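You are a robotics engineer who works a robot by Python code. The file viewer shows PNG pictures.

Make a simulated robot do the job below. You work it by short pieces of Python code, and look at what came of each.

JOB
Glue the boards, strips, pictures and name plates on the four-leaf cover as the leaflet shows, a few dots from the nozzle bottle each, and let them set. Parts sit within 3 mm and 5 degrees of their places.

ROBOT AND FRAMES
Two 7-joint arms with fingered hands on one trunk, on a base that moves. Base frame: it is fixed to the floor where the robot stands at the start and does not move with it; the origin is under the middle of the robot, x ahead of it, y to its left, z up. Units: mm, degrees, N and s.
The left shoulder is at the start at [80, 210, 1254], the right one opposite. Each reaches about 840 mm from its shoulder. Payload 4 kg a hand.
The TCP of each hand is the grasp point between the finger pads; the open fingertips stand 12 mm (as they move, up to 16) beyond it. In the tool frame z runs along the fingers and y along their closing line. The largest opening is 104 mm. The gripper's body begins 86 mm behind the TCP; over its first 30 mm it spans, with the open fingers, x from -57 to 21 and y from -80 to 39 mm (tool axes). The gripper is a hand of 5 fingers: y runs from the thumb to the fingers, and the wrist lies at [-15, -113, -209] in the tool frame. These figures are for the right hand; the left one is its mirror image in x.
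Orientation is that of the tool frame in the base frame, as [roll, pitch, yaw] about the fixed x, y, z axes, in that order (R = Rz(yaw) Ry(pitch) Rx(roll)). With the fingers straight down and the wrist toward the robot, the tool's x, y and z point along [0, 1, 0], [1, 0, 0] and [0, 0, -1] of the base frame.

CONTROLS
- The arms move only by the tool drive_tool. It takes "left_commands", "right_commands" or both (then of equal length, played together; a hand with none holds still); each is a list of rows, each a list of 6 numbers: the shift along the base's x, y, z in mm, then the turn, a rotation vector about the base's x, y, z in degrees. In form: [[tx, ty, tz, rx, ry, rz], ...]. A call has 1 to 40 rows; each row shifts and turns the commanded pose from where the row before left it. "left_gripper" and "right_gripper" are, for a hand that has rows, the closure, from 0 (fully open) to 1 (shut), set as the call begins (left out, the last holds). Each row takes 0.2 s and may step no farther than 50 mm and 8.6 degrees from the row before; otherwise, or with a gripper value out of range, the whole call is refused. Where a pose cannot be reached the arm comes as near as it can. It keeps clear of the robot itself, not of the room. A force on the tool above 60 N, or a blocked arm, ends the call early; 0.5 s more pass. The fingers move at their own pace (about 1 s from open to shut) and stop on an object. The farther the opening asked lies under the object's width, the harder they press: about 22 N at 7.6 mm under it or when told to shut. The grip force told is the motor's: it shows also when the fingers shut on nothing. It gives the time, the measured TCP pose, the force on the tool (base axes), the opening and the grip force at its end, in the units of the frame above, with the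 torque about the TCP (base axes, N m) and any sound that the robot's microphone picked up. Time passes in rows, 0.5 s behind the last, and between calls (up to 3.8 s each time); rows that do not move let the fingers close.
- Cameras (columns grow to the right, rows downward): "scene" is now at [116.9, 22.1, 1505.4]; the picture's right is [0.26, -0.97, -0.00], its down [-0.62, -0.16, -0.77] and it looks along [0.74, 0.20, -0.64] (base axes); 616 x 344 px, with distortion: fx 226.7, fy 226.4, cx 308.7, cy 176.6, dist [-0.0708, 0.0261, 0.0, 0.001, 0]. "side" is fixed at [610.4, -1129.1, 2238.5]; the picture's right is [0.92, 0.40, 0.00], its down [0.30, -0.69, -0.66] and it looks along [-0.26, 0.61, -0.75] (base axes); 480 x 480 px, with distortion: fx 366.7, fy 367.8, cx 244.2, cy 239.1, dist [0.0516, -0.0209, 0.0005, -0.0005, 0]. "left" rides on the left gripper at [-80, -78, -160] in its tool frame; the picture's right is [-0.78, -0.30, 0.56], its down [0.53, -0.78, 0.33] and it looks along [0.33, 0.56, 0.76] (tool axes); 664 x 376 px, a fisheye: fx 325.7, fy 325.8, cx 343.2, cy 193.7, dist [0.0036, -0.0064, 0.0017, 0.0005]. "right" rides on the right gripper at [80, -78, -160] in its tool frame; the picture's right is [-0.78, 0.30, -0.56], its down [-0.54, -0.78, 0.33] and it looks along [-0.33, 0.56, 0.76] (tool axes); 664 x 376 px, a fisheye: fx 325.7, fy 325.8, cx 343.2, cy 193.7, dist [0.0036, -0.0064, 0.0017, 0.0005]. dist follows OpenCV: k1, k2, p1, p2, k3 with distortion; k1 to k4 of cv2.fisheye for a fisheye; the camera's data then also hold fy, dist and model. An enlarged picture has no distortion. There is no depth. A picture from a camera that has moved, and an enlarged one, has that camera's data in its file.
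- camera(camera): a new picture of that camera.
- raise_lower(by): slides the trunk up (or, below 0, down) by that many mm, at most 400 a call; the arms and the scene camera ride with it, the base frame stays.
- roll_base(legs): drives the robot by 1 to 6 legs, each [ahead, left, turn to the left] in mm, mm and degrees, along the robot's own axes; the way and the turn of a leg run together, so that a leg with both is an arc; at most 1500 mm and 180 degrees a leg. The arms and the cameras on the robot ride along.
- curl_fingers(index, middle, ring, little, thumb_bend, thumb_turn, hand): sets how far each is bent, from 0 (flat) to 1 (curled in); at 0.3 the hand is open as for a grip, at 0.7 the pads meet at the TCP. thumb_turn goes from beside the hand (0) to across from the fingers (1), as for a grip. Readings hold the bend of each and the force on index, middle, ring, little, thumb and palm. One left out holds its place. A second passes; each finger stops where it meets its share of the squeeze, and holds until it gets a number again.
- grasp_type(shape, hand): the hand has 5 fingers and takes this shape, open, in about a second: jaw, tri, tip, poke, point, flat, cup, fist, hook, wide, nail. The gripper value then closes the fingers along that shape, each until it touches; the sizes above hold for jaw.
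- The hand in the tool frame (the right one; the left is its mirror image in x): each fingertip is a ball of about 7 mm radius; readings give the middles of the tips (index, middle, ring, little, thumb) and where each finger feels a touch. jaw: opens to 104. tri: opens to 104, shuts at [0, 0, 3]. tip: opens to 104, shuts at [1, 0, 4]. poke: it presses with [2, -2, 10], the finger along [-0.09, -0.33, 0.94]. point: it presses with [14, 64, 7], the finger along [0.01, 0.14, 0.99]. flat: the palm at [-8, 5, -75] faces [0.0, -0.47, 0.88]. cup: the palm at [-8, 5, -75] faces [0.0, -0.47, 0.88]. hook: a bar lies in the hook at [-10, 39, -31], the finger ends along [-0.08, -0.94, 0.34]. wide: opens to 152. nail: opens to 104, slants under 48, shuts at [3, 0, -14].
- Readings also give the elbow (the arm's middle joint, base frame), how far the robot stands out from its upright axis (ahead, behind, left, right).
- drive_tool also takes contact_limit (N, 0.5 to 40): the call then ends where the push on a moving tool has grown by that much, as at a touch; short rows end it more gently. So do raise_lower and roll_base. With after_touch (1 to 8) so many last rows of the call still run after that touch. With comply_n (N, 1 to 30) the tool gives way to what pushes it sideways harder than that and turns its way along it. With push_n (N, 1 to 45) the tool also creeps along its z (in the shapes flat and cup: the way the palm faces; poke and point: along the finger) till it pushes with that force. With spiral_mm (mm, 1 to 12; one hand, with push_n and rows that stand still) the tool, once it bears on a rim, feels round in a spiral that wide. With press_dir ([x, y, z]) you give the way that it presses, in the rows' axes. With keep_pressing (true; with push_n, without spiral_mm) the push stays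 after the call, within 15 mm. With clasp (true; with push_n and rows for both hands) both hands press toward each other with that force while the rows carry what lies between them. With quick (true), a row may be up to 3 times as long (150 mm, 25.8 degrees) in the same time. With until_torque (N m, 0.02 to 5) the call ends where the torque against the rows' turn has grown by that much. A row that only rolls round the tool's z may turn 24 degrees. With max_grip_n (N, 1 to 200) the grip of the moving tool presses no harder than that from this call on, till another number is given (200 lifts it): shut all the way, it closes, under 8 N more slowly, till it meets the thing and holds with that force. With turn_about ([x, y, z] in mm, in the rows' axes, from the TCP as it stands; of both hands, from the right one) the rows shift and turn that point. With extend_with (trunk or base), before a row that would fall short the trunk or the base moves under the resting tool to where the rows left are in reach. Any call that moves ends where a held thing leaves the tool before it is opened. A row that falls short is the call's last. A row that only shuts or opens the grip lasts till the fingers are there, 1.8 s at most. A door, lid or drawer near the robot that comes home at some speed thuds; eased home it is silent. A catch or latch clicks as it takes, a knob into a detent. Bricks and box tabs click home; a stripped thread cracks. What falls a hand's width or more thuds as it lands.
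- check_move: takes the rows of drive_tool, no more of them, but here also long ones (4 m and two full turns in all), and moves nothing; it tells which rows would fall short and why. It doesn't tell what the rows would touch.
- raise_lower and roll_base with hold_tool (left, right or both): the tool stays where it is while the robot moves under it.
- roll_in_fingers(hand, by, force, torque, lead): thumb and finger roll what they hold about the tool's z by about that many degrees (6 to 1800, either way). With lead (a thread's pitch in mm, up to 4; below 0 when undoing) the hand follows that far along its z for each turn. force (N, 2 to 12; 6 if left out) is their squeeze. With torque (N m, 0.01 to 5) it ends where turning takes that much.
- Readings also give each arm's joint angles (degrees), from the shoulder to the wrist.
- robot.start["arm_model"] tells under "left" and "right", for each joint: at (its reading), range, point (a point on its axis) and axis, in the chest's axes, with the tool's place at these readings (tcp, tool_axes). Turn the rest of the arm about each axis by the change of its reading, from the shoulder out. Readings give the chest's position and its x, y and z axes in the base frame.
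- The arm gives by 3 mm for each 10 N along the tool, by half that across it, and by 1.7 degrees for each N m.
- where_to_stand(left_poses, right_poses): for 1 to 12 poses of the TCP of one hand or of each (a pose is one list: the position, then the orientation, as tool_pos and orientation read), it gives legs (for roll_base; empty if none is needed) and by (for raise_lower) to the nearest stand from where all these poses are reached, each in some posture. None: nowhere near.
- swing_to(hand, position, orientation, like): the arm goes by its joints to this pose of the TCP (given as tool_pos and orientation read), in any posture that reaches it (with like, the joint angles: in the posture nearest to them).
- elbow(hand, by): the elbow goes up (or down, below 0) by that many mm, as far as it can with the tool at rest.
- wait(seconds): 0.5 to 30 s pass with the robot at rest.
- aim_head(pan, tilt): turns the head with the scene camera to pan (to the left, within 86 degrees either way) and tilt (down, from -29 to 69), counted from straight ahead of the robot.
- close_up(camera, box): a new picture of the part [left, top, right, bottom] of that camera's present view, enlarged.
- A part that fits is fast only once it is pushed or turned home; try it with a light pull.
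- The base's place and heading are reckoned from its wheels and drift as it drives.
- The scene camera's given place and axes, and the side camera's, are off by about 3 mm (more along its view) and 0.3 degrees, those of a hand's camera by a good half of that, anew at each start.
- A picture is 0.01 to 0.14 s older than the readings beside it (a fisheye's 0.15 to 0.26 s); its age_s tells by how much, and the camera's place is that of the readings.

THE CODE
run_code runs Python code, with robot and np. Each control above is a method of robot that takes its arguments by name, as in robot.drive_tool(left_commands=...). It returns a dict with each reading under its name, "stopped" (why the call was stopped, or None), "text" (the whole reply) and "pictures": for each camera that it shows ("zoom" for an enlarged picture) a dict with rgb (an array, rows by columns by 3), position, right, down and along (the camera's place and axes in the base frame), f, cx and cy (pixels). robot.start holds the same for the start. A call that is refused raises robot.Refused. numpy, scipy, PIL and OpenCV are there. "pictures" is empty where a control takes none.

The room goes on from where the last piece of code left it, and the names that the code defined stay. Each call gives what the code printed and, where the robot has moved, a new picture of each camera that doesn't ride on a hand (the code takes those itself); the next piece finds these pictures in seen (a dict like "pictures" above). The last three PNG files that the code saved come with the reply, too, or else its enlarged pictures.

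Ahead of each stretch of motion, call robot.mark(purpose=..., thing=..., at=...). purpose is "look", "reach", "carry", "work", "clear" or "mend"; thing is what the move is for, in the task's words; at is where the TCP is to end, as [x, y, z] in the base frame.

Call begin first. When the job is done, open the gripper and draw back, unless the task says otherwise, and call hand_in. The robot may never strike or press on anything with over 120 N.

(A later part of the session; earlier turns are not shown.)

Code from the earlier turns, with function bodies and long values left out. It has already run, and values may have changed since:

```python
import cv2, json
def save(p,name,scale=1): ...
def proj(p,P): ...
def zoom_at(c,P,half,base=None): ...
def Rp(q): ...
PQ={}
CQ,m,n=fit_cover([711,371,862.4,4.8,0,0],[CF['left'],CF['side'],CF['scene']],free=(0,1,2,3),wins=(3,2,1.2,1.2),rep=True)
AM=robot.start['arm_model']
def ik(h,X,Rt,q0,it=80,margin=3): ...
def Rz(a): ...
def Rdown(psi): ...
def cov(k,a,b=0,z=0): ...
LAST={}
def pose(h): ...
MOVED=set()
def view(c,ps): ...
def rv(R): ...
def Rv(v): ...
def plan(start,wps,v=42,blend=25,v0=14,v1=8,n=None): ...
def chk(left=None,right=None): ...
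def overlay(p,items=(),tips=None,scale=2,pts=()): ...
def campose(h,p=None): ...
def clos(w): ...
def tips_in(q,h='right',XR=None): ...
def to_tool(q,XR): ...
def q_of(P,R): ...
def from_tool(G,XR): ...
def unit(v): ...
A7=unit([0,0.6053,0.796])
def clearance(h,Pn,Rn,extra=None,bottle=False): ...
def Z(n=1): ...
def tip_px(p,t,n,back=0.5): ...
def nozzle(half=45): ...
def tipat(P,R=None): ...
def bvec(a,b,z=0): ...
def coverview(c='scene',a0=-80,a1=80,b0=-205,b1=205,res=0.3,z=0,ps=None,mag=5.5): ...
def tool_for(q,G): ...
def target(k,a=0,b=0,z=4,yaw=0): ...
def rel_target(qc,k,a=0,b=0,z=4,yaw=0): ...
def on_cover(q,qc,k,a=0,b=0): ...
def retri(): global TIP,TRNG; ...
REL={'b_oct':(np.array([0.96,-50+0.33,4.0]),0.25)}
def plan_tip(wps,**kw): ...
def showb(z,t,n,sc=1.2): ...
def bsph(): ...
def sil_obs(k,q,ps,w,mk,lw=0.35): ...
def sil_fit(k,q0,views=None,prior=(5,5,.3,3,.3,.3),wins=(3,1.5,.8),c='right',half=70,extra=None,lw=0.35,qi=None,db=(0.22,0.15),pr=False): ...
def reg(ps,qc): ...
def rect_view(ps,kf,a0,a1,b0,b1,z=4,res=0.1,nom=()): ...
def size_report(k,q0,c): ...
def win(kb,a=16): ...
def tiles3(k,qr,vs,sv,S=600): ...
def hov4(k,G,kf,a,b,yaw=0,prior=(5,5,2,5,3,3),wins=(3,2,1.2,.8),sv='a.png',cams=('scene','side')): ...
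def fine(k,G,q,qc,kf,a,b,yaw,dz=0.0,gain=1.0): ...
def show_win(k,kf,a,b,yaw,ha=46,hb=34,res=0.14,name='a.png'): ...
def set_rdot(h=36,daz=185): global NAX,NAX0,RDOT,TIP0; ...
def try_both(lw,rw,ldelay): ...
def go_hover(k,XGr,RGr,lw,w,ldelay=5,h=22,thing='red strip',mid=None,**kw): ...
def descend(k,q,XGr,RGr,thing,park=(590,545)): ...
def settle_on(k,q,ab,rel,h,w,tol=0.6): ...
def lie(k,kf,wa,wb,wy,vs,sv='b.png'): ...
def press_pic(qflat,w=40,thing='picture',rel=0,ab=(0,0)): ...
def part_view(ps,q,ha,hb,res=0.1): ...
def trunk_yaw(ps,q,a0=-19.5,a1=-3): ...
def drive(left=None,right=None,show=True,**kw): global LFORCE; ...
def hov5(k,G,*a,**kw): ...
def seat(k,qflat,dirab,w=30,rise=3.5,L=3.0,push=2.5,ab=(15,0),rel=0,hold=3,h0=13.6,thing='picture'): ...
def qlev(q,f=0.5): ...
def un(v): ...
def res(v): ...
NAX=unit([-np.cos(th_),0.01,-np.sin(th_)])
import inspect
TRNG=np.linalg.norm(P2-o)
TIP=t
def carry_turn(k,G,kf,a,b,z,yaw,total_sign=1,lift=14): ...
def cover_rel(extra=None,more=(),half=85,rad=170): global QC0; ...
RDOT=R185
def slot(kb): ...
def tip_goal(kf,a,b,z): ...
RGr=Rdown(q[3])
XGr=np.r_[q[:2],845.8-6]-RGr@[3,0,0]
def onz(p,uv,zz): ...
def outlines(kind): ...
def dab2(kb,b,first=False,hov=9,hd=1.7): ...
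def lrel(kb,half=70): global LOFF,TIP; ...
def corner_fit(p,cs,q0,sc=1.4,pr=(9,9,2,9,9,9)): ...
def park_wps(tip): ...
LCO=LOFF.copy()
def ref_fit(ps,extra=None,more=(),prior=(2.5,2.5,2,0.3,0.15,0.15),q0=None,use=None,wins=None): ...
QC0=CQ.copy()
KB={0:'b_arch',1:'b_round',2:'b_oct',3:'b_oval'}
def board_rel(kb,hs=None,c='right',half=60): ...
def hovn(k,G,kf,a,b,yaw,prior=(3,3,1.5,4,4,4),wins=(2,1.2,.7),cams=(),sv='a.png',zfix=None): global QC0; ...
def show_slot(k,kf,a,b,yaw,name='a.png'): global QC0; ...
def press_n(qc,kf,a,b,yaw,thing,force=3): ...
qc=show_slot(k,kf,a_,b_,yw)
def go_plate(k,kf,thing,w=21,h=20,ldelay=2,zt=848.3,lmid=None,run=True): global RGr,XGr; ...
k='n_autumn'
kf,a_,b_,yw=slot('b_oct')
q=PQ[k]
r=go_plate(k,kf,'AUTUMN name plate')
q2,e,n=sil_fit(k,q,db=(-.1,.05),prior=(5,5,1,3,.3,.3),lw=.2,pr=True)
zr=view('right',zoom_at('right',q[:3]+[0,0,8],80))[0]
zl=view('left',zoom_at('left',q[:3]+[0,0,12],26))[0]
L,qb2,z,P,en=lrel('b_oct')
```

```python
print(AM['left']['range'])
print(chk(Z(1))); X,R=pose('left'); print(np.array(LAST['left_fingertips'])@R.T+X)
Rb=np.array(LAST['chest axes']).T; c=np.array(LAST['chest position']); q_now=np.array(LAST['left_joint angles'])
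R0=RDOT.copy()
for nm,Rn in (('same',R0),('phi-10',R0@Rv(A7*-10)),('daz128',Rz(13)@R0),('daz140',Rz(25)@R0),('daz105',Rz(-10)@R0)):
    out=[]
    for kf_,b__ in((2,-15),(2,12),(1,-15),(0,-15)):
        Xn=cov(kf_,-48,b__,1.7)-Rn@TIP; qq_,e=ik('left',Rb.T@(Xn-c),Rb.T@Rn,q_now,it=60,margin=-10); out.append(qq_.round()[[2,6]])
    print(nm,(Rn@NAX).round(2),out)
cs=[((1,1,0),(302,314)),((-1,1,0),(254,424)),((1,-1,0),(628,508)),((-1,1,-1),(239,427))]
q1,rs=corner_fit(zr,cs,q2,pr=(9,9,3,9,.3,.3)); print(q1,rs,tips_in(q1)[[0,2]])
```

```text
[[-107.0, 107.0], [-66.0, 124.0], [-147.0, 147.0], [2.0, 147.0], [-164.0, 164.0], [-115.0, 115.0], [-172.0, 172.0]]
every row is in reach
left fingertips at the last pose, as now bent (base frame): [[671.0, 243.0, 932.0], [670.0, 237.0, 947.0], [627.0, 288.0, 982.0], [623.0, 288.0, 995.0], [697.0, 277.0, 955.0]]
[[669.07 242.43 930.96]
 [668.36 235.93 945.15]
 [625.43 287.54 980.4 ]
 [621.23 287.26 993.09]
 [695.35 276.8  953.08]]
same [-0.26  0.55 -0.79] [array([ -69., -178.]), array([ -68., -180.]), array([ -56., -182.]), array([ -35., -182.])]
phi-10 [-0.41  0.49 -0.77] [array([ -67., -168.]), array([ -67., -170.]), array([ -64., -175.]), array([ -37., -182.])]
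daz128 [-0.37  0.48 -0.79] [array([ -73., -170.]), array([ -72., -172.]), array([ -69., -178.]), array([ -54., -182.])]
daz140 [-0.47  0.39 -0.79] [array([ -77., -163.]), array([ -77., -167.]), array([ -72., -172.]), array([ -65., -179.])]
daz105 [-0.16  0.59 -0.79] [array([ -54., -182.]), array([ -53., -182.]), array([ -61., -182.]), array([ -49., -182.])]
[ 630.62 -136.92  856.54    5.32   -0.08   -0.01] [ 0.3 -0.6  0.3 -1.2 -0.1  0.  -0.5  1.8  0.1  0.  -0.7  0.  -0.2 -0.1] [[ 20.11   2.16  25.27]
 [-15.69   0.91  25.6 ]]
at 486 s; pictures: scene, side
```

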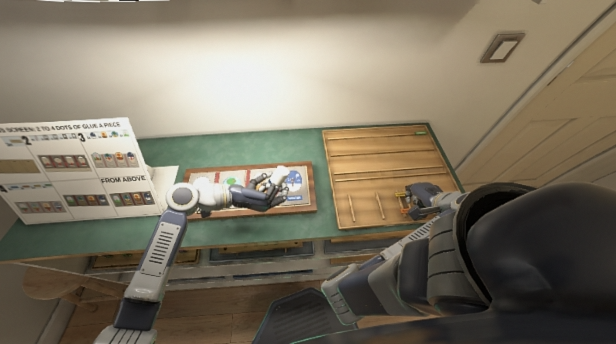

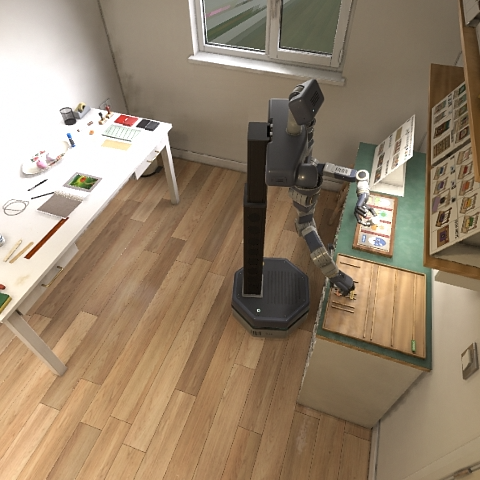

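```python
def ball_px(p,P,r,sc):
    return (proj(p,P)[0]+.5)*sc-.5
X,R=campose('right'); tp=np.array(LAST['right_fingertips'])[[0,4]]@R.T+X
im=cv2.resize(zl['rgb'],None,fx=2,fy=2,interpolation=cv2.INTER_CUBIC)[400:1200,400:1200].copy()
save(im,'a.png',1.5)
print([ball_px(zl,p_,7,2)-400 for p_ in tp], zl['f']/np.linalg.norm(zl['position']-tp[0]))
```

```text
[array([310.21, 470.06]), array([ 84.06, 232.65])] 4.340852180892108
at 486 s; pictures: a.png
```

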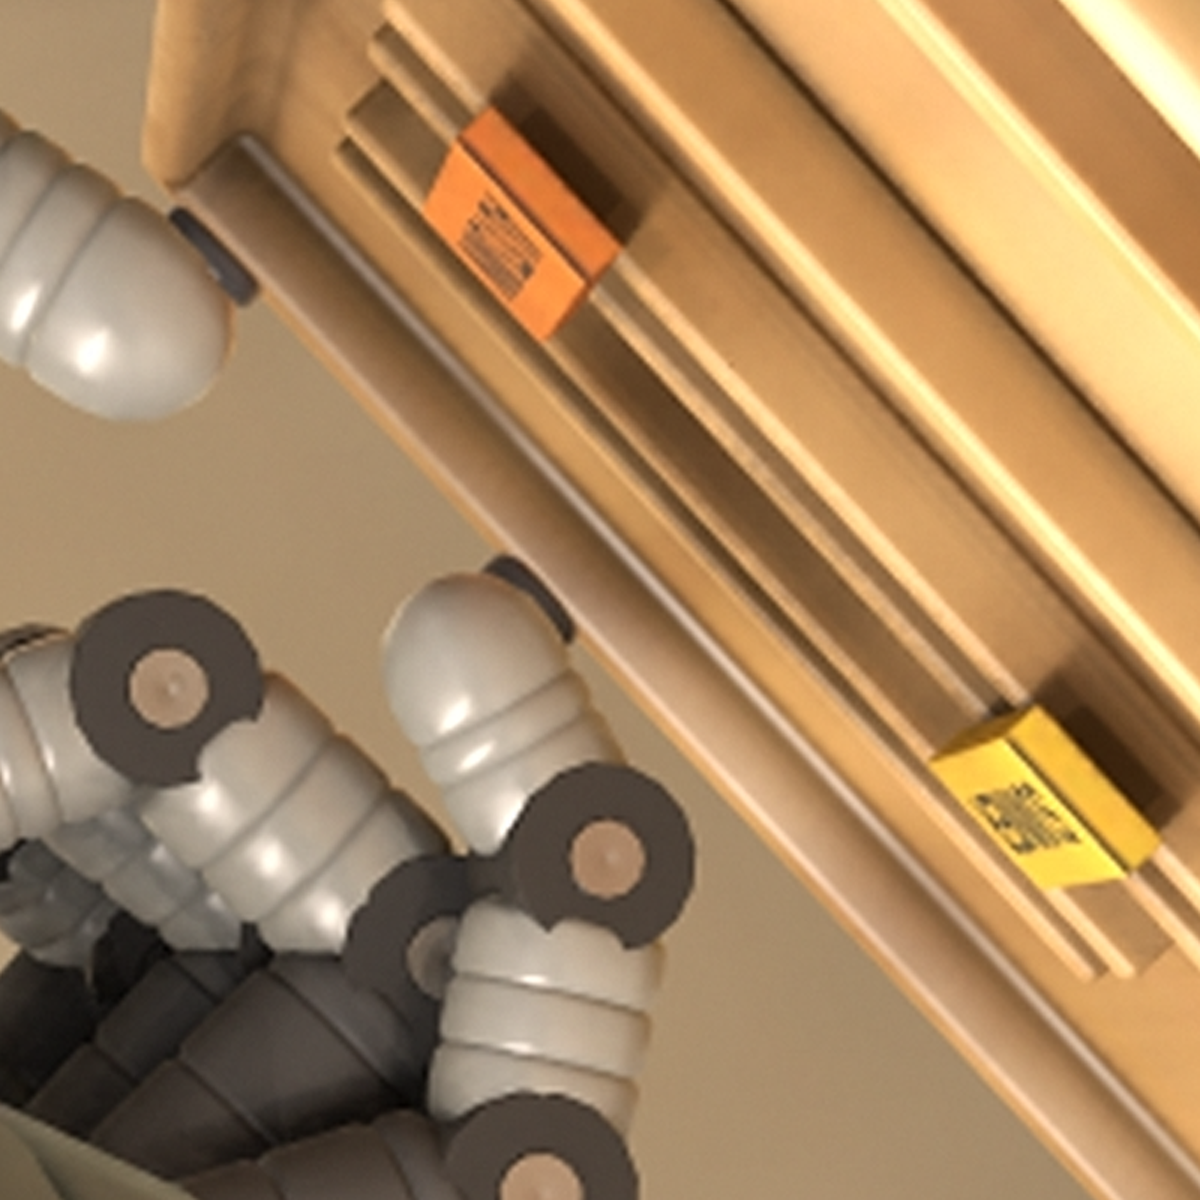

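```python
RDOT=R0@Rv(A7*-17); n_=RDOT@NAX; DAZ=float(np.degrees(np.arctan2(n_[1],n_[0]))); print(n_,DAZ)
def dgoal(b,hd=1.7): dr=Rz(DAZ-CQ[3])@[1.,0,0]; return np.array([0,b,hd])-2.6*dr-0.8*np.array([dr[1],-dr[0],0])
X,R=campose('left'); T0=X+R@TIP; Pn=T0+bvec(*(dgoal(-12,10)-L))
lr,lP,lR=plan_tip([(Pn,RDOT)],v=16,v0=8,v1=5); print(len(lr),clearance('left',lP,lR,bsph()))
d=Rp(q2)@np.array([-2.9,-1.7,0]); rr=np.array([np.r_[d*.4+[0,0,-5],0,0,0],np.r_[d*.4+[0,0,-5],0,0,0],np.r_[d*.2+[0,0,-4],0,0,0],[0,0,-3,0,0,0],[0,0,-2,0,0,0],[0,0,-1.2,0,0,0]])
lr=np.vstack([lr,Z(3)]); rr=np.vstack([rr,Z(3)]); c=chk(lr,rr); print(c[:200]); assert c.startswith('every')
robot.mark(purpose='reach',thing='AUTUMN name plate',at=[float(v) for v in pose('right')[0]+rr[:,:3].sum(0)])
r=drive(lr,rr)
def side_look(P,name='b.png',half=18):
    zl=view('left',zoom_at('left',P,half))[0]; X,R=campose('left'); p=zl; dn=proj(p,P-[0,0,10])[0]-proj(p,P)[0]; ang=np.degrees(np.arctan2(dn[1],dn[0]))-90; c=proj(p,P)[0]; s=12/(p['f']/np.linalg.norm(P-p['position']))
    M=cv2.getRotationMatrix2D((float(c[0]),float(c[1])),ang,s); M[:,2]+=np.array([500,300])-c; im=cv2.warpAffine(p['rgb'],M,(1000,600),flags=cv2.INTER_CUBIC)
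    for x in range(20,1000,60): cv2.line(im,(x,0),(x,8),(0,0,255),1)
    save(im,name); return im
side_look(q2[:3]+[0,0,3])
q3,e,n=sil_fit(k,q1,db=(-.1,.05),prior=(5,5,1.5,3,.3,.3),lw=.2,pr=True,wins=(2,1.2,.8)); print(q3,e,n); print(tips_in(q3)[[0,2]])
zr=view('right',zoom_at('right',q[:3]+[0,0,3],70))[0]; save(overlay(zr,[(k,q3,(0,255,0))],scale=1.4),'a.png')
L,qb2,z,P,en=lrel('b_oct'); print(L,LCO,en); save(overlay(z,[('b_oct',qb2,(255,0,255))],scale=1.2),'c.png')
```

```text
[-0.51  0.45 -0.74] 138.92628027123362
7 {'bench': (27, 7, 19), 'cover': (3, 7, 19)}
every row is in reach
left fingertips at the last pose, as now bent (base frame): [[690.0, 248.0, 918.0], [693.0, 243.0, 933.0], [656.0, 294.0, 974.0], [655.0, 295.0, 988.0], [717.0, 286.0, 931.0]]
ri
t=488.0 stop=None
 l [700.1, 264.5, 929.5] [-162.4, -69.6, -50.7] F[-0.1, 0.0, -0.9] w=33.4 gf=6.4 ff=[2.5, 3.4, 0.0, 0.0, 5.9, 0.0] q=[34, 30, -65, 80, 94, -65, -159]
 r [629.1, -140.1, 847.4] [180.0, -0.2, 95.2] F[0.4, 0.4, 0.4] w=20.3 gf=0.0 ff=[0.0, 0.0, 0.0, 0.0, 0.1, 0.0] q=[-49, 18, 130, 116, 20, -89, -67]
 left_mean force: [-0.36, 0.28, -0.47] | left_touch: [[-8.0, 15.8, 2.1], [8.1, 16.4, 3.5], -, -, [0.0, -22.0, 1.8]] | right_mean force: [-0.15, 0.07, 0.04] | left joints allow a turn about the tool's z of: [210.0, -160.0] | right joints allow a turn about the tool's z of: [90.0, -200.0]
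bias -0.058535654148449925 n [np.int64(60), np.int64(29), np.int64(22), np.int64(8)] sd [0.23 0.14 0.41 0.13 0.12 0.12 0.02]
[ 629.38 -137.59  857.73    5.21   -0.13    0.05] 0.051 119
[[ 16.79  -0.01   4.47]
 [-19.02  -1.31   4.85]]
Traceback (most recent call last):
  File "code223", line 17, in <module>
    L,qb2,z,P,en=lrel('b_oct'); print(L,LCO,en); save(overlay(z,[('b_oct',qb2,(255,0,255))],scale=1.2),'c.png')
                 ~~~~^^^^^^^^^
RuntimeError: nozzle moved [-69.55   3.86 -29.06]
at 488 s; pictures: scene, side, b.png, a.png
```

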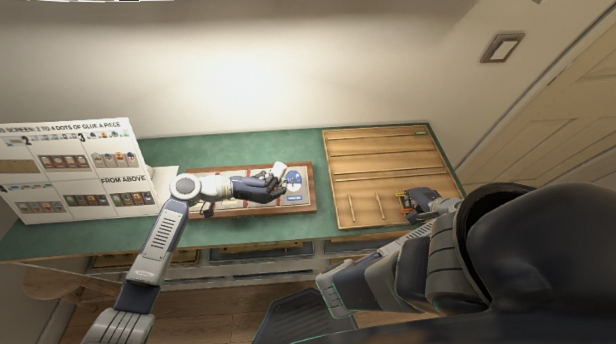

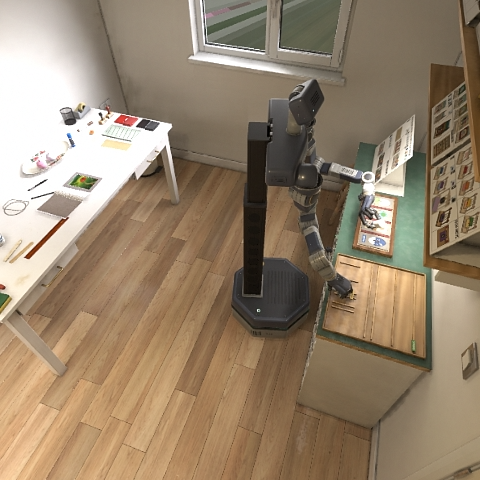

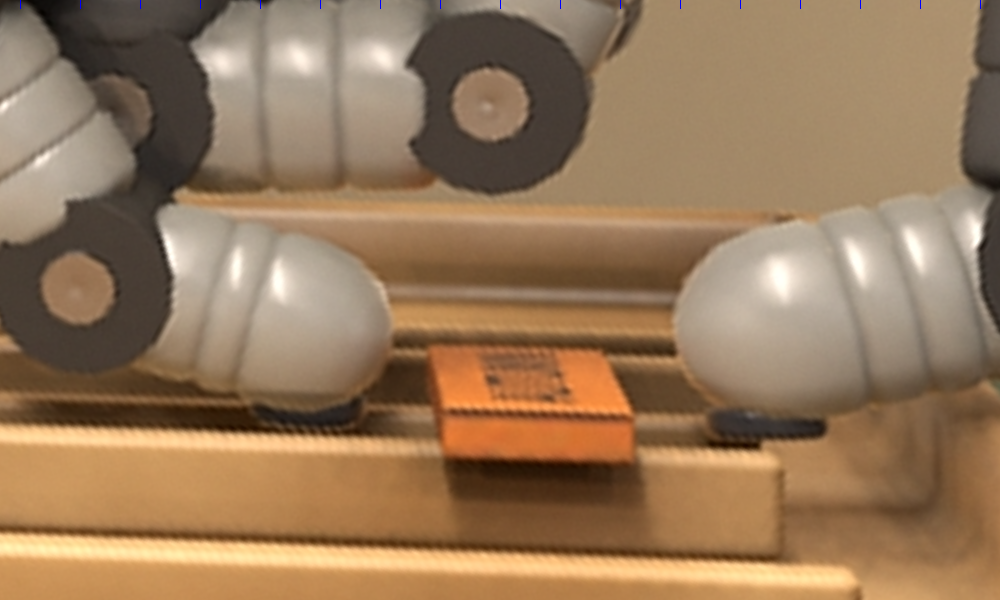

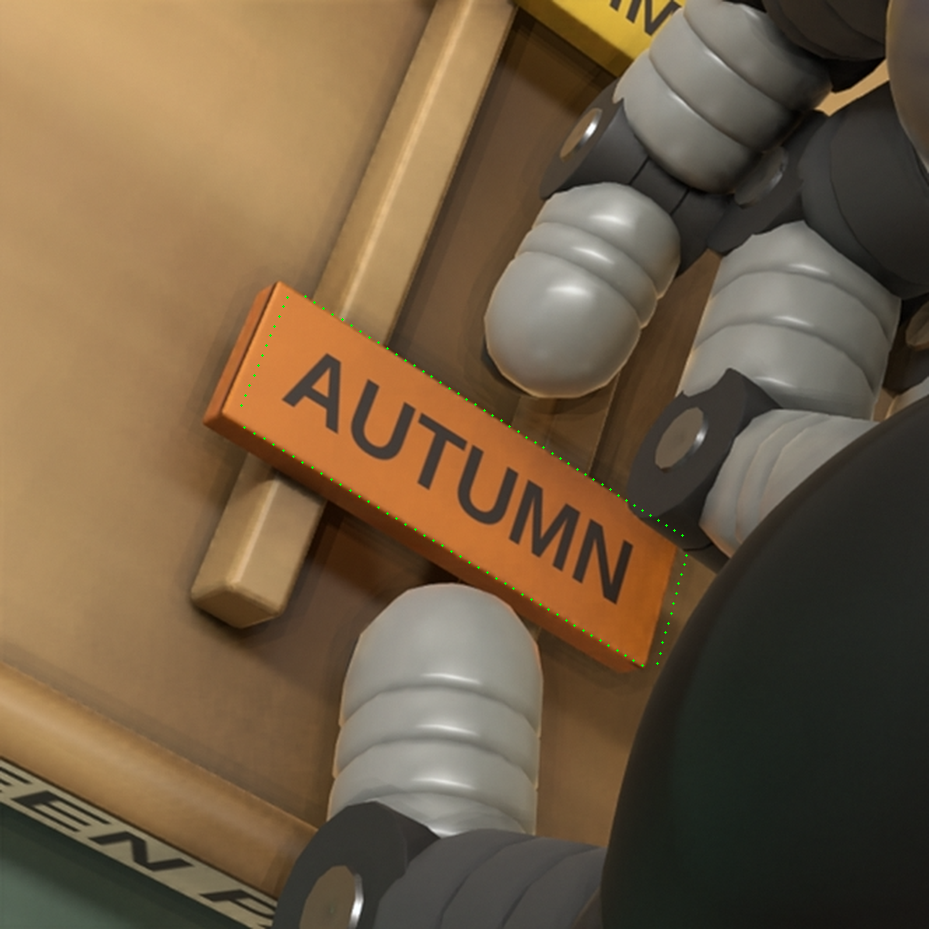

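```python
print(TIP,TRNG); t,z=nozzle(70); print(t); X,R=campose('left'); P=X+R@t
save(showb(z,P,R@unit(t-[0,-1.3,3.7]),1.4),'a.png')
zs_=view('scene',zoom_at('scene',P,20))[0]; zd_=view('side',zoom_at('side',P,14))[0]
save(np.hstack([cv2.resize(showb(zs_,P,R@unit(t-[0,-1.3,3.7]),1.4),(856,480)),cv2.resize(showb(zd_,P,R@unit(t-[0,-1.3,3.7]),1.4),(480,480))]),'b.png')
```

```text
[-68.97  -0.96 -26.19] 152.6826166082594
[-69.55   3.84 -29.06]
at 488 s; pictures: a.png, b.png
```

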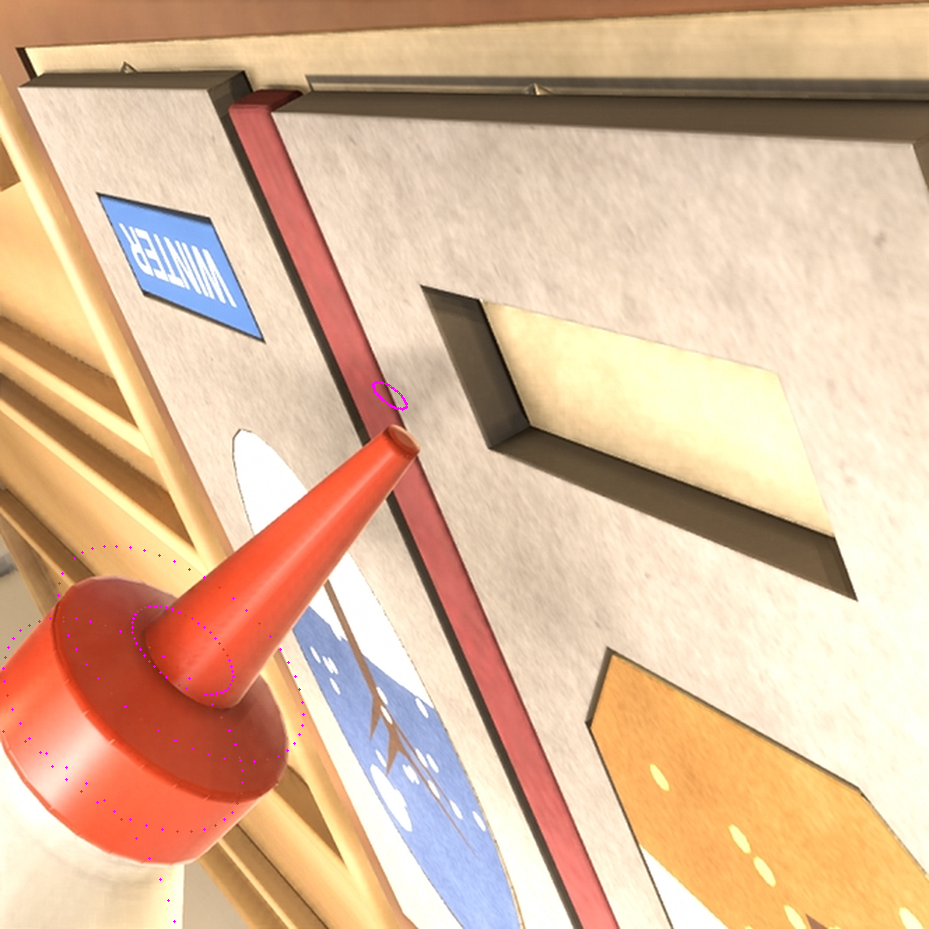

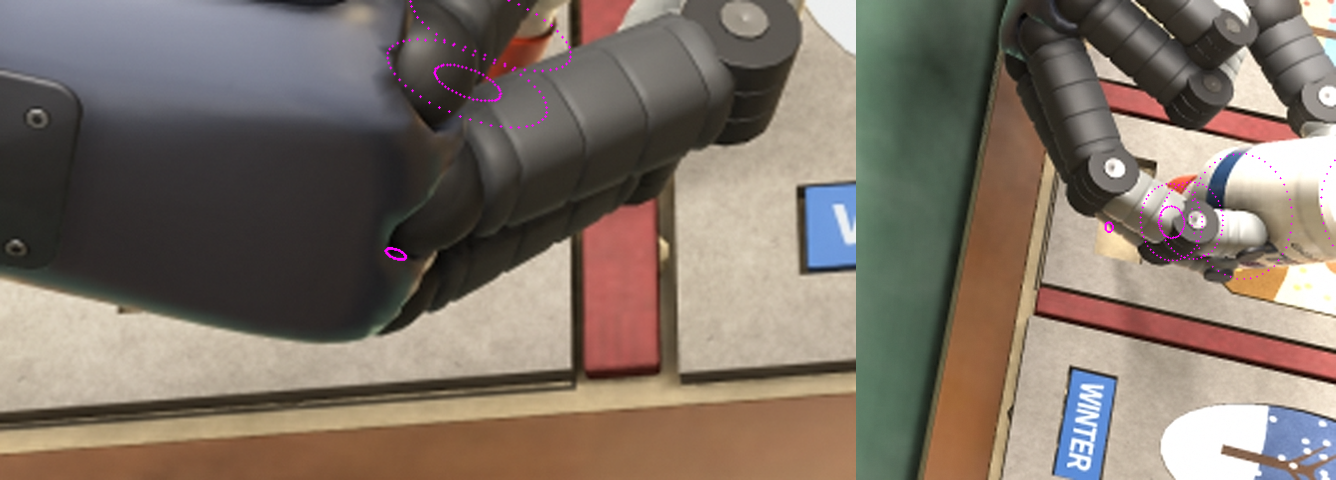

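```python
for uv in ((380,470),(400,440),(408,447),(300,560),(370,380),(440,560),(395,395)): print(uv,z['rgb'][int(uv[1]/1.4),int(uv[0]/1.4)])
src=inspect.getsource(tip_px).replace("&(im[...,0]>70)","&(im[...,0]>70)&(((im[...,0]-im[...,2])/(im[...,0]+im[...,2]+20)>0.42) if np.linalg.norm(t-p['position'])<250 else True)"); exec(src)
L,qb2,z,P,en=lrel('b_oct'); print(TIP,L,LCO,en); X,R=campose('left'); save(showb(z,P,R@unit(TIP-[0,-1.3,3.7]),1.2),'a.png')
```

```text
(380, 470) [253 118  89]
(400, 440) [173  76  49]
(408, 447) [159  62  37]
(300, 560) [255 112  83]
(370, 380) [190  93  86]
(440, 560) [208 107  97]
(395, 395) [199 177 156]
[-68.28   0.89 -27.33] [  0.56 -16.12  12.61] [-1.74 -0.71 -1.34 -0.   -0.06  0.  ] (0.02, 161)
at 488 s; pictures: a.png
```

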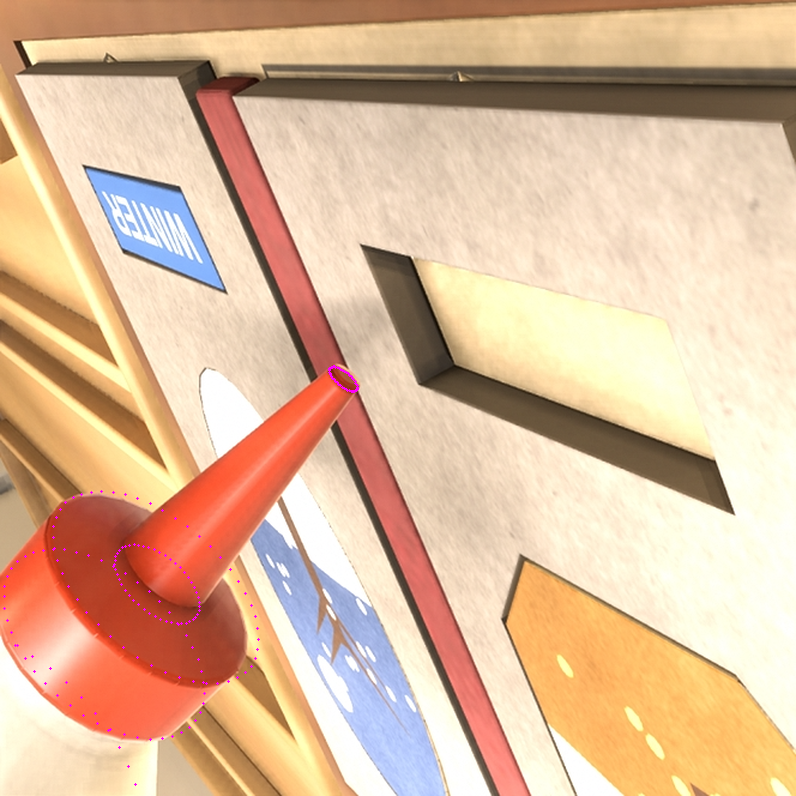

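```python
TRNG=150.7
robot.mark(purpose='work',thing='glue dots for the AUTUMN name plate',at=[float(v) for v in tipat(tip_goal(kf,a_,b_+13,1.7))])
im1=dab2('b_oct',-12,first=True)
def slot_top(kb,name='b.png'):
    L,qb2,z,P,en=lrel(kb); Rc=Rp(qb2)@Rz(-REL[kb][1]); kf_,a,b,_=slot(kb); o=(1.5-kf_)*100+b
    im=coverview('left',a-12,a+12,o-30,o+30,0.06,0.3,ps=reg([z],q_of(qb2[:3]-Rc@REL[kb][0],Rc))).copy(); cv2.rectangle(im,(100,75),(900,325),(0,255,0),1); return im
save(im1,'a.png',1.5); save(slot_top('b_oct'),'b.png')
```

```text
dab b_oct -12 from [ -0.13 -14.21  13.24] to [  0.86 -14.62   1.69] goal [  1.24 -14.42   1.7 ] (0.02, 159) t=489.3 [0.08, 0.07, -0.8]
at 489 s; pictures: scene, side, a.png, b.png
```

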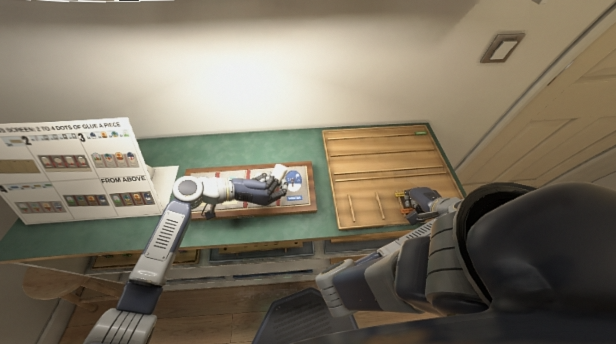

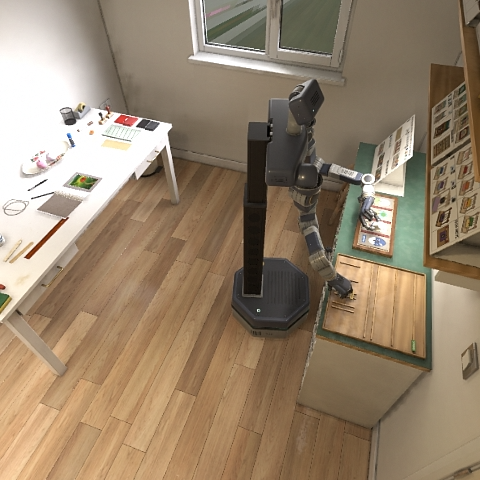

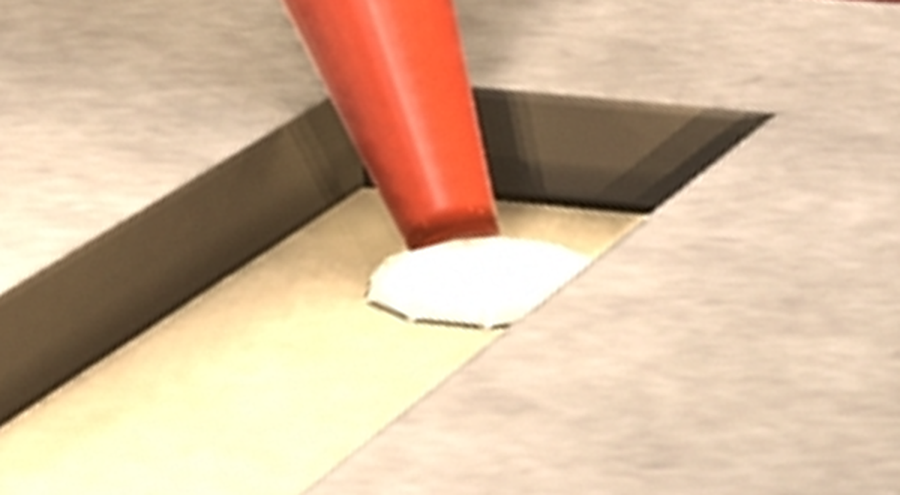

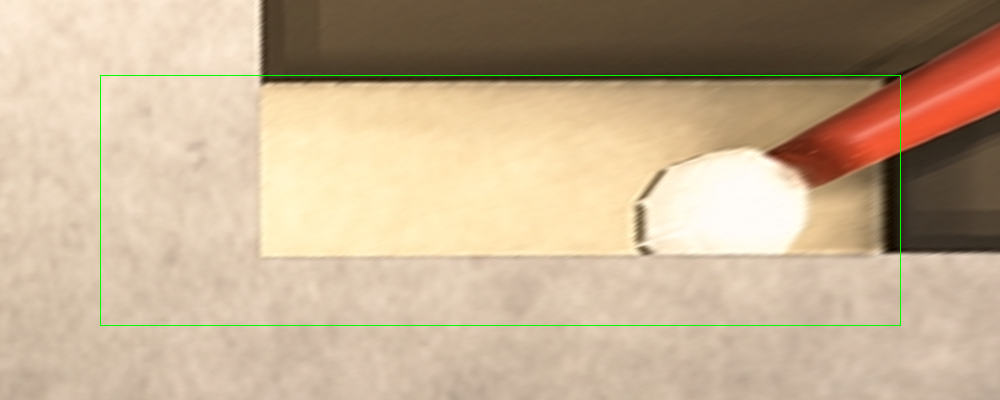

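```python
TRNG=152.7
im2=dab2('b_oct',0); im3=dab2('b_oct',12.5); save(np.hstack([im2,im3]),'c.png',1.2)
robot.mark(purpose='reach',thing='AUTUMN name plate',at=[float(v) for v in pose('right')[0]])
d=Rp(q3)@np.array([2.0,1.5,0.2]); r=drive(right=np.vstack([np.r_[d,0,0,0],Z(4)]),right_gripper=1.0,max_grip_n=5); print(LAST['right_fingertips']); MOVED.add(k)
side_look(q3[:3]+[0,0,3])
XR=campose('right'); q4,e,n=sil_fit(k,q3+np.r_[bvec(0,1.2,0),0,0,0],db=(-.1,.05),prior=(3,3,1,3,2,2),lw=.2,pr=True,wins=(1.2,.7)); print(q4,e,n); print(tips_in(q4)[[0,2]])
zr=view('right',zoom_at('right',q[:3]+[0,0,3],70))[0]; save(overlay(zr,[(k,q4,(0,255,0))],scale=1.4),'a.png')
```

```text
dab b_oct 0 from [ 0.44 -2.19  7.99] to [ 4.23 -1.08  2.16] goal [ 1.24 -2.42  1.7 ] (0.02, 150) t=491.7 [0.49, -0.16, -0.61]
dab b_oct 12.5 from [ 0.1  10.52  8.45] to [1.75 9.62 1.7 ] goal [ 1.24 10.08  1.7 ] (0.02, 153) t=494.3 [-0.09, 0.26, -0.45]
t=495.8 stop=None
 l [698.0, 290.0, 920.2] [-162.2, -69.7, -50.9] F[1.1, 0.8, -0.8] w=32.5 gf=7.1 ff=[2.5, 3.9, 0.0, 0.0, 6.5, 0.0] q=[37, 30, -65, 78, 96, -68, -163]
 r [631.5, -138.2, 848.8] [180.0, -0.2, 95.2] F[0.2, -0.6, 0.8] w=9.2 gf=5.4 ff=[4.3, 0.1, 0.1, 0.0, 4.5, 0.0] q=[-49, 18, 130, 116, 20, -89, -66]
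 left_mean force: [0.13, -0.04, -0.76] | left_touch: [[-8.1, 16.0, 2.2], [8.2, 16.1, 3.9], -, -, [0.1, -21.5, 2.2]] | right_mean force: [0.35, 0.01, 0.95] | right_touch: [[0.4, 5.9, -7.7], -, -, -, [0.4, -7.4, -7.7]] | right joints allow a turn about the tool's z of: [90.0, -200.0]
[[4.3, 11.0, -13.6], [-8.6, -3.4, -52.2], [-25.1, -7.0, -59.8], [-36.1, -6.6, -66.5], [2.6, -13.2, -14.6]]
bias -0.10171223556604474 n [np.int64(1), np.int64(12), np.int64(22), np.int64(0)] sd [0.23 0.14 0.39 0.56 0.77 0.77 0.02]
[ 630.07 -136.62  857.76    4.65    0.07    0.36] 0.049 35
[[ 13.22   2.9    4.7 ]
 [-10.97   1.03   5.72]]
at 496 s; pictures: scene, side, c.png, b.png, a.png
```

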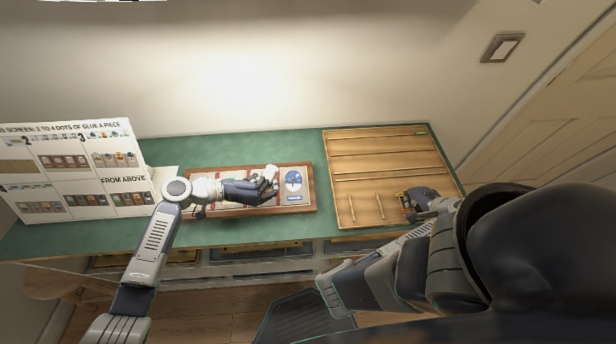

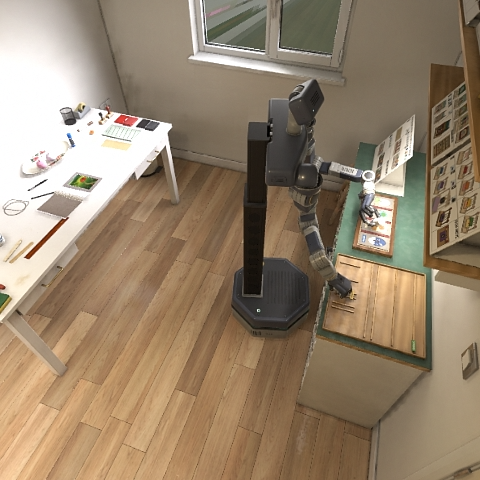

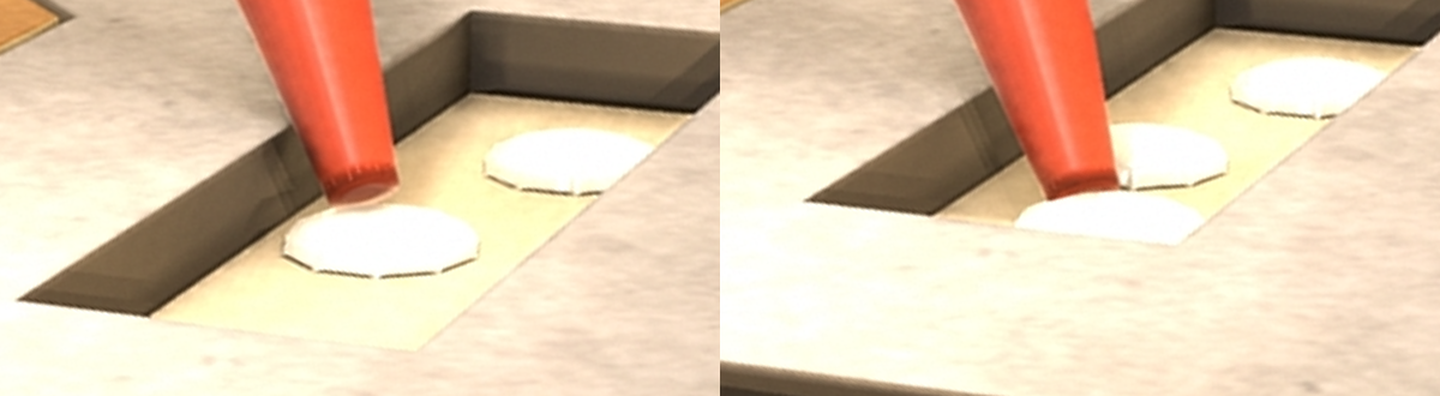

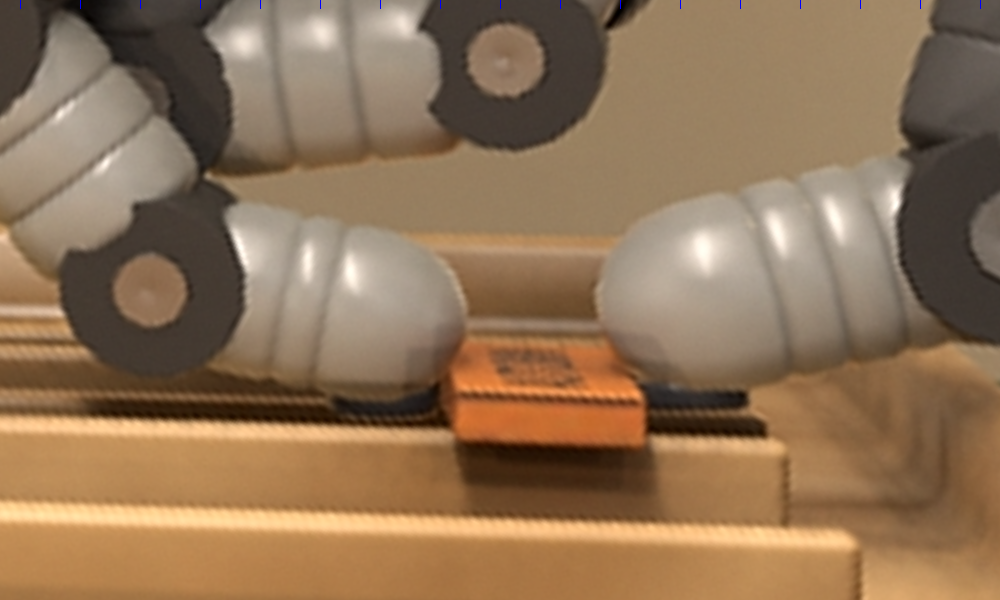

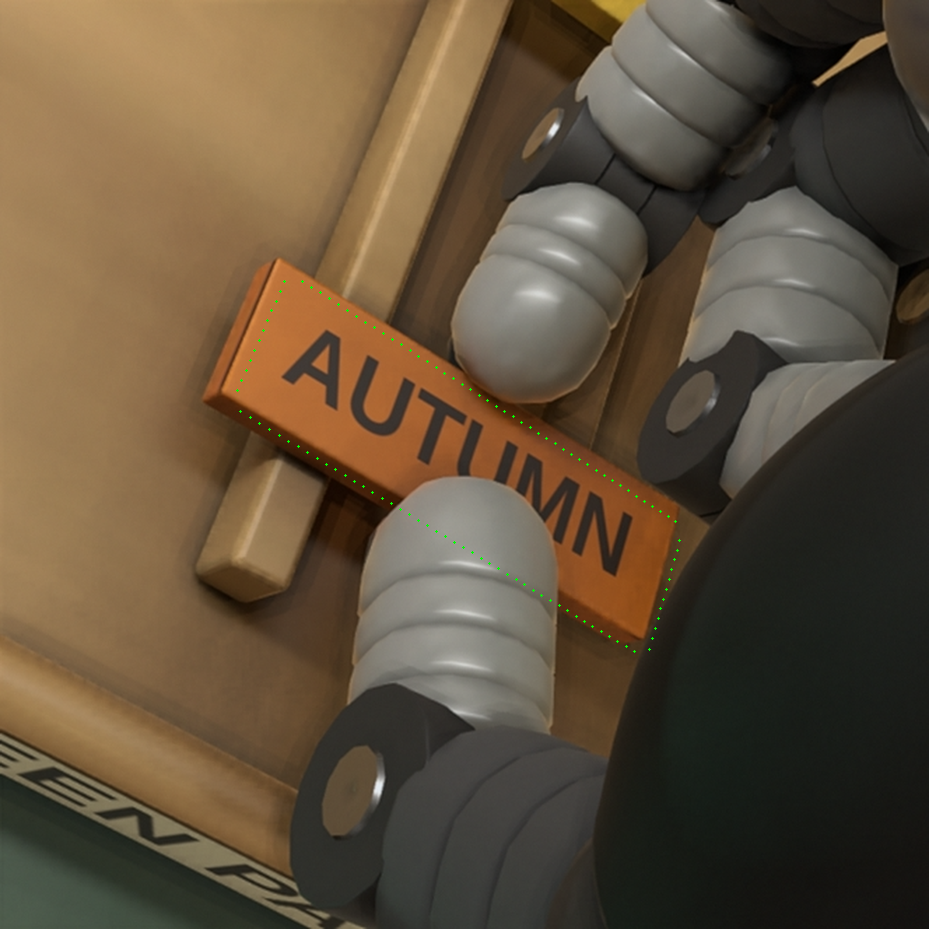

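```python
cs=[((1,1,0),(279,259)),((-1,1,0),(222,396)),((1,-1,0),(678,508)),((-1,-1,0),(643,638)),((-1,1,-1),(203,398)),((1,1,-1),(258,270))]
q1,rs=corner_fit(zr,cs,q4,pr=(9,9,.5,9,.3,.3)); print(q1,rs,tips_in(q1)[[0,2]]); G=to_tool(q1,XR)
def carry_plate(k,G,kf,a,b,yaw,thing,ptip,Rpark,z=15,mid=None,wait_=3,lmid=None):
    X,R=campose('left'); lw=[(X+R@TIP+[0,0,40],None)]+(lmid or [])+[(np.array(ptip,float),Rpark)]; lr,lP,lR=plan_tip(lw); c=clearance('left',lP[3:],lR[3:],bsph()); print(len(lr),c); ok=all(v[0]>=10 for v in c.values())
    XT,RT=tool_for(target(kf,a,b,z,yaw),G); X,R=campose('right'); X=X+[0,0,12]; u=unit(np.r_[XT[:2]-X[:2],0]); dr=rv(RT@R.T)
    rw=[(X+[0,0,14],None),(X+u*45+[0,0,34],Rv(dr*.13)@R)]+(mid or [])+[(XT-u*40+[0,0,24],Rv(-dr*.07)@RT),(XT+[0,0,8],RT),(XT,RT)]
    rr,rP,rR=plan((X,R),rw,v=40,blend=15,v0=8,v1=5); c=clearance('right',rP,rR); print(len(rr),c); ok&=c.get('wall',(99,))[0]>10 and c.get('leaflet',(99,))[0]>10
    rr=np.vstack([Z(wait_),[[0,0,2,0,0,0],[0,0,4,0,0,0],[0,0,6,0,0,0]],rr,Z(3)]); c=chk(lr,rr)
    if not(ok and c.startswith('every')): raise RuntimeError(c[:700])
    robot.mark(purpose='carry',thing=thing,at=[float(v) for v in XT-[0,0,7]]); return drive(lr,rr)
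r=carry_plate(k,G,kf,a_,b_,yw,'AUTUMN name plate',(500,545,1005),R0@Rv(A7*-85),wait_=0); print(LAST['right_fingertips'])
QC0=None; G,q,qc=hovn(k,G,kf,a_,b_,yw); retri()
```

```text
[ 631.08 -135.47  857.7     5.51   -0.05    0.23] [ 0.5 -0.6  1.2 -2.7 -0.  -1.  -0.5  0.9 -1.   3.2 -0.2  0.2  0.1  0.1 -0.1  0.1 -0.4 -0.4] [[ 12.15   1.65   4.75]
 [-12.06   0.14   5.81]]
13 {}
15 {'bench': (7, 0, 1), 'cover': (-9, 15, 0), 'tray': (-9, 0, 0)}
t=501.5 stop=None
 l [577.7, 548.6, 1001.6] [146.8, -13.9, 13.7] F[-0.1, -0.1, -0.4] w=33.4 gf=7.3 ff=[2.4, 3.5, 0.0, 0.0, 6.2, 0.1] q=[68, 64, -82, 69, 134, -91, -107]
 r [663.3, 310.6, 865.2] [-179.9, 0.5, 95.0] F[0.2, -0.2, 1.4] w=8.2 gf=4.6 ff=[4.5, 0.0, 0.0, 0.1, 4.4, 0.0] q=[-84, 84, 122, 94, -81, -22, 1]
 left_mean force: [-0.06, 0.1, -0.66] | left_touch: [[-7.4, 16.3, 1.9], [8.4, 16.2, 3.8], -, -, [1.5, -21.9, 1.8]] | right_mean force: [-0.11, -0.11, 0.0] | right_touch: [[-1.0, 6.0, -9.0], -, -, -, [-1.0, -7.9, -7.9]] | left joints allow a turn about the tool's z of: [0.0, -100.0] | right joints allow a turn about the tool's z of: [0.0, 0.0]
[[3.9, 10.6, -13.2], [-7.5, -2.9, -57.2], [-25.7, -4.4, -63.6], [-36.9, -6.9, -69.4], [2.1, -13.4, -15.0]]
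cover [ 0.37 -0.69  0.57  0.06 -0.01 -0.01] 0.01 217
 off [ 1.65  0.53 13.54] [-3.47  2.61  0.48] 0.102 70 shift [-0.4   0.46 -0.66] turn [ 2.64 -3.05 -0.05] tips [ 11.11   1.44   4.3  -12.96  -0.22   4.95] tips over board [13.23 15.08]
retri [-68.2   -1.45 -27.24] 151.58598009686753 [0.5, 0.5] was [-68.93  -0.48 -26.45] 152.7
at 501 s; pictures: scene, side, a.png
```

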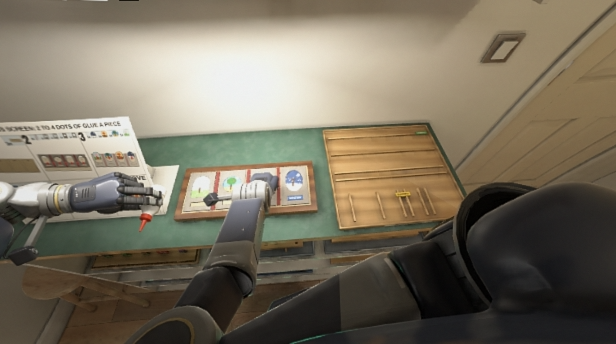

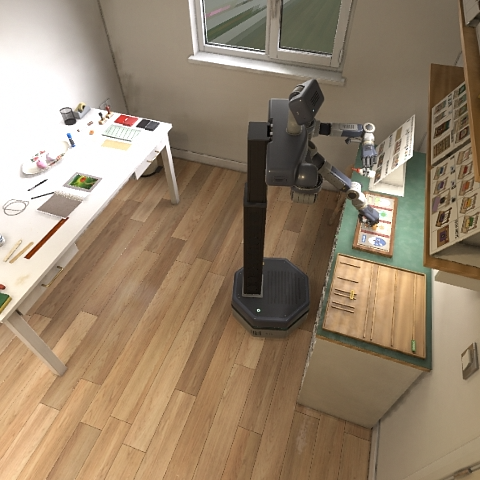

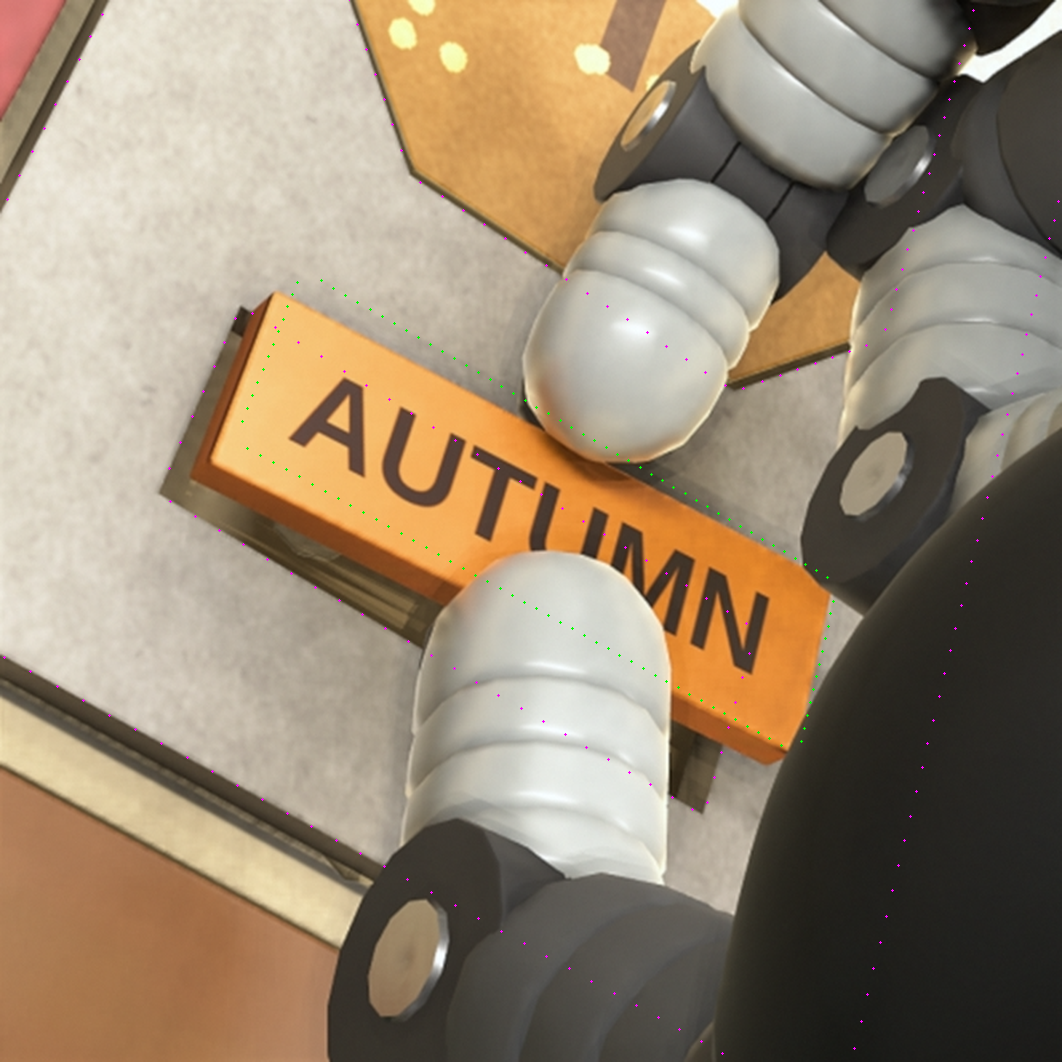

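```python
src=inspect.getsource(sil_obs).replace("np.minimum(ch,14)[...,None]*2","(np.minimum(ch,14)*2 if k in('n_winter','n_spring') or k[0]!='n' else np.clip(ch/(v[...,0]+40)*160,0,60))[...,None]"); exec(src)
zr=view('right',zoom_at('right',q[:3],62))[0]; 
q0=from_tool(to_tool(q1,XR),campose('right')); zr=view('right',zoom_at('right',q0[:3],62))[0]
cs=[((1,1,0),(275,291)),((-1,1,0),(211,462)),((-1,-1,0),(789,749)),((-1,1,-1),(190,477)),((1,1,-1),(253,311)),((-1,-1,-1),(767,765))]
qa,rs=corner_fit(zr,cs,q0,sc=1.6,pr=(9,9,.5,9,4,4)); print(*on_cover(qa,qc,kf,a_,b_),rs,tips_in(qa)[[0,2]])
G,q,qc=hovn(k,to_tool(qa,campose('right')),kf,a_,b_,yw,wins=(1.2,.8,.6),prior=(3,3,1,4,4,4))
```

```text
[ 1.41  0.59 11.87] [-6.53  2.85  1.9 ] [ 0.6 -0.9  0.3 -0.6  3.4  1.2 -1.3  1.6 -0.4 -0.6 -2.5 -0.9  0.  -0.  -2.   0.1  0.7 -1.5] [[ 11.26   0.74   6.07]
 [-12.83  -0.48   6.55]]
cover [ 0.39 -0.7   0.55  0.06 -0.02 -0.01] 0.01 213
 off [ 0.94  0.89 12.54] [-6.86  0.6   1.36] 0.025 90 shift [ 0.29 -0.46 -0.64] turn [-2.28 -0.32  0.18] tips [ 11.94   0.56   4.96 -12.11  -0.85   6.37] tips over board [13.26 15.11]
at 501 s; pictures: a.png
```

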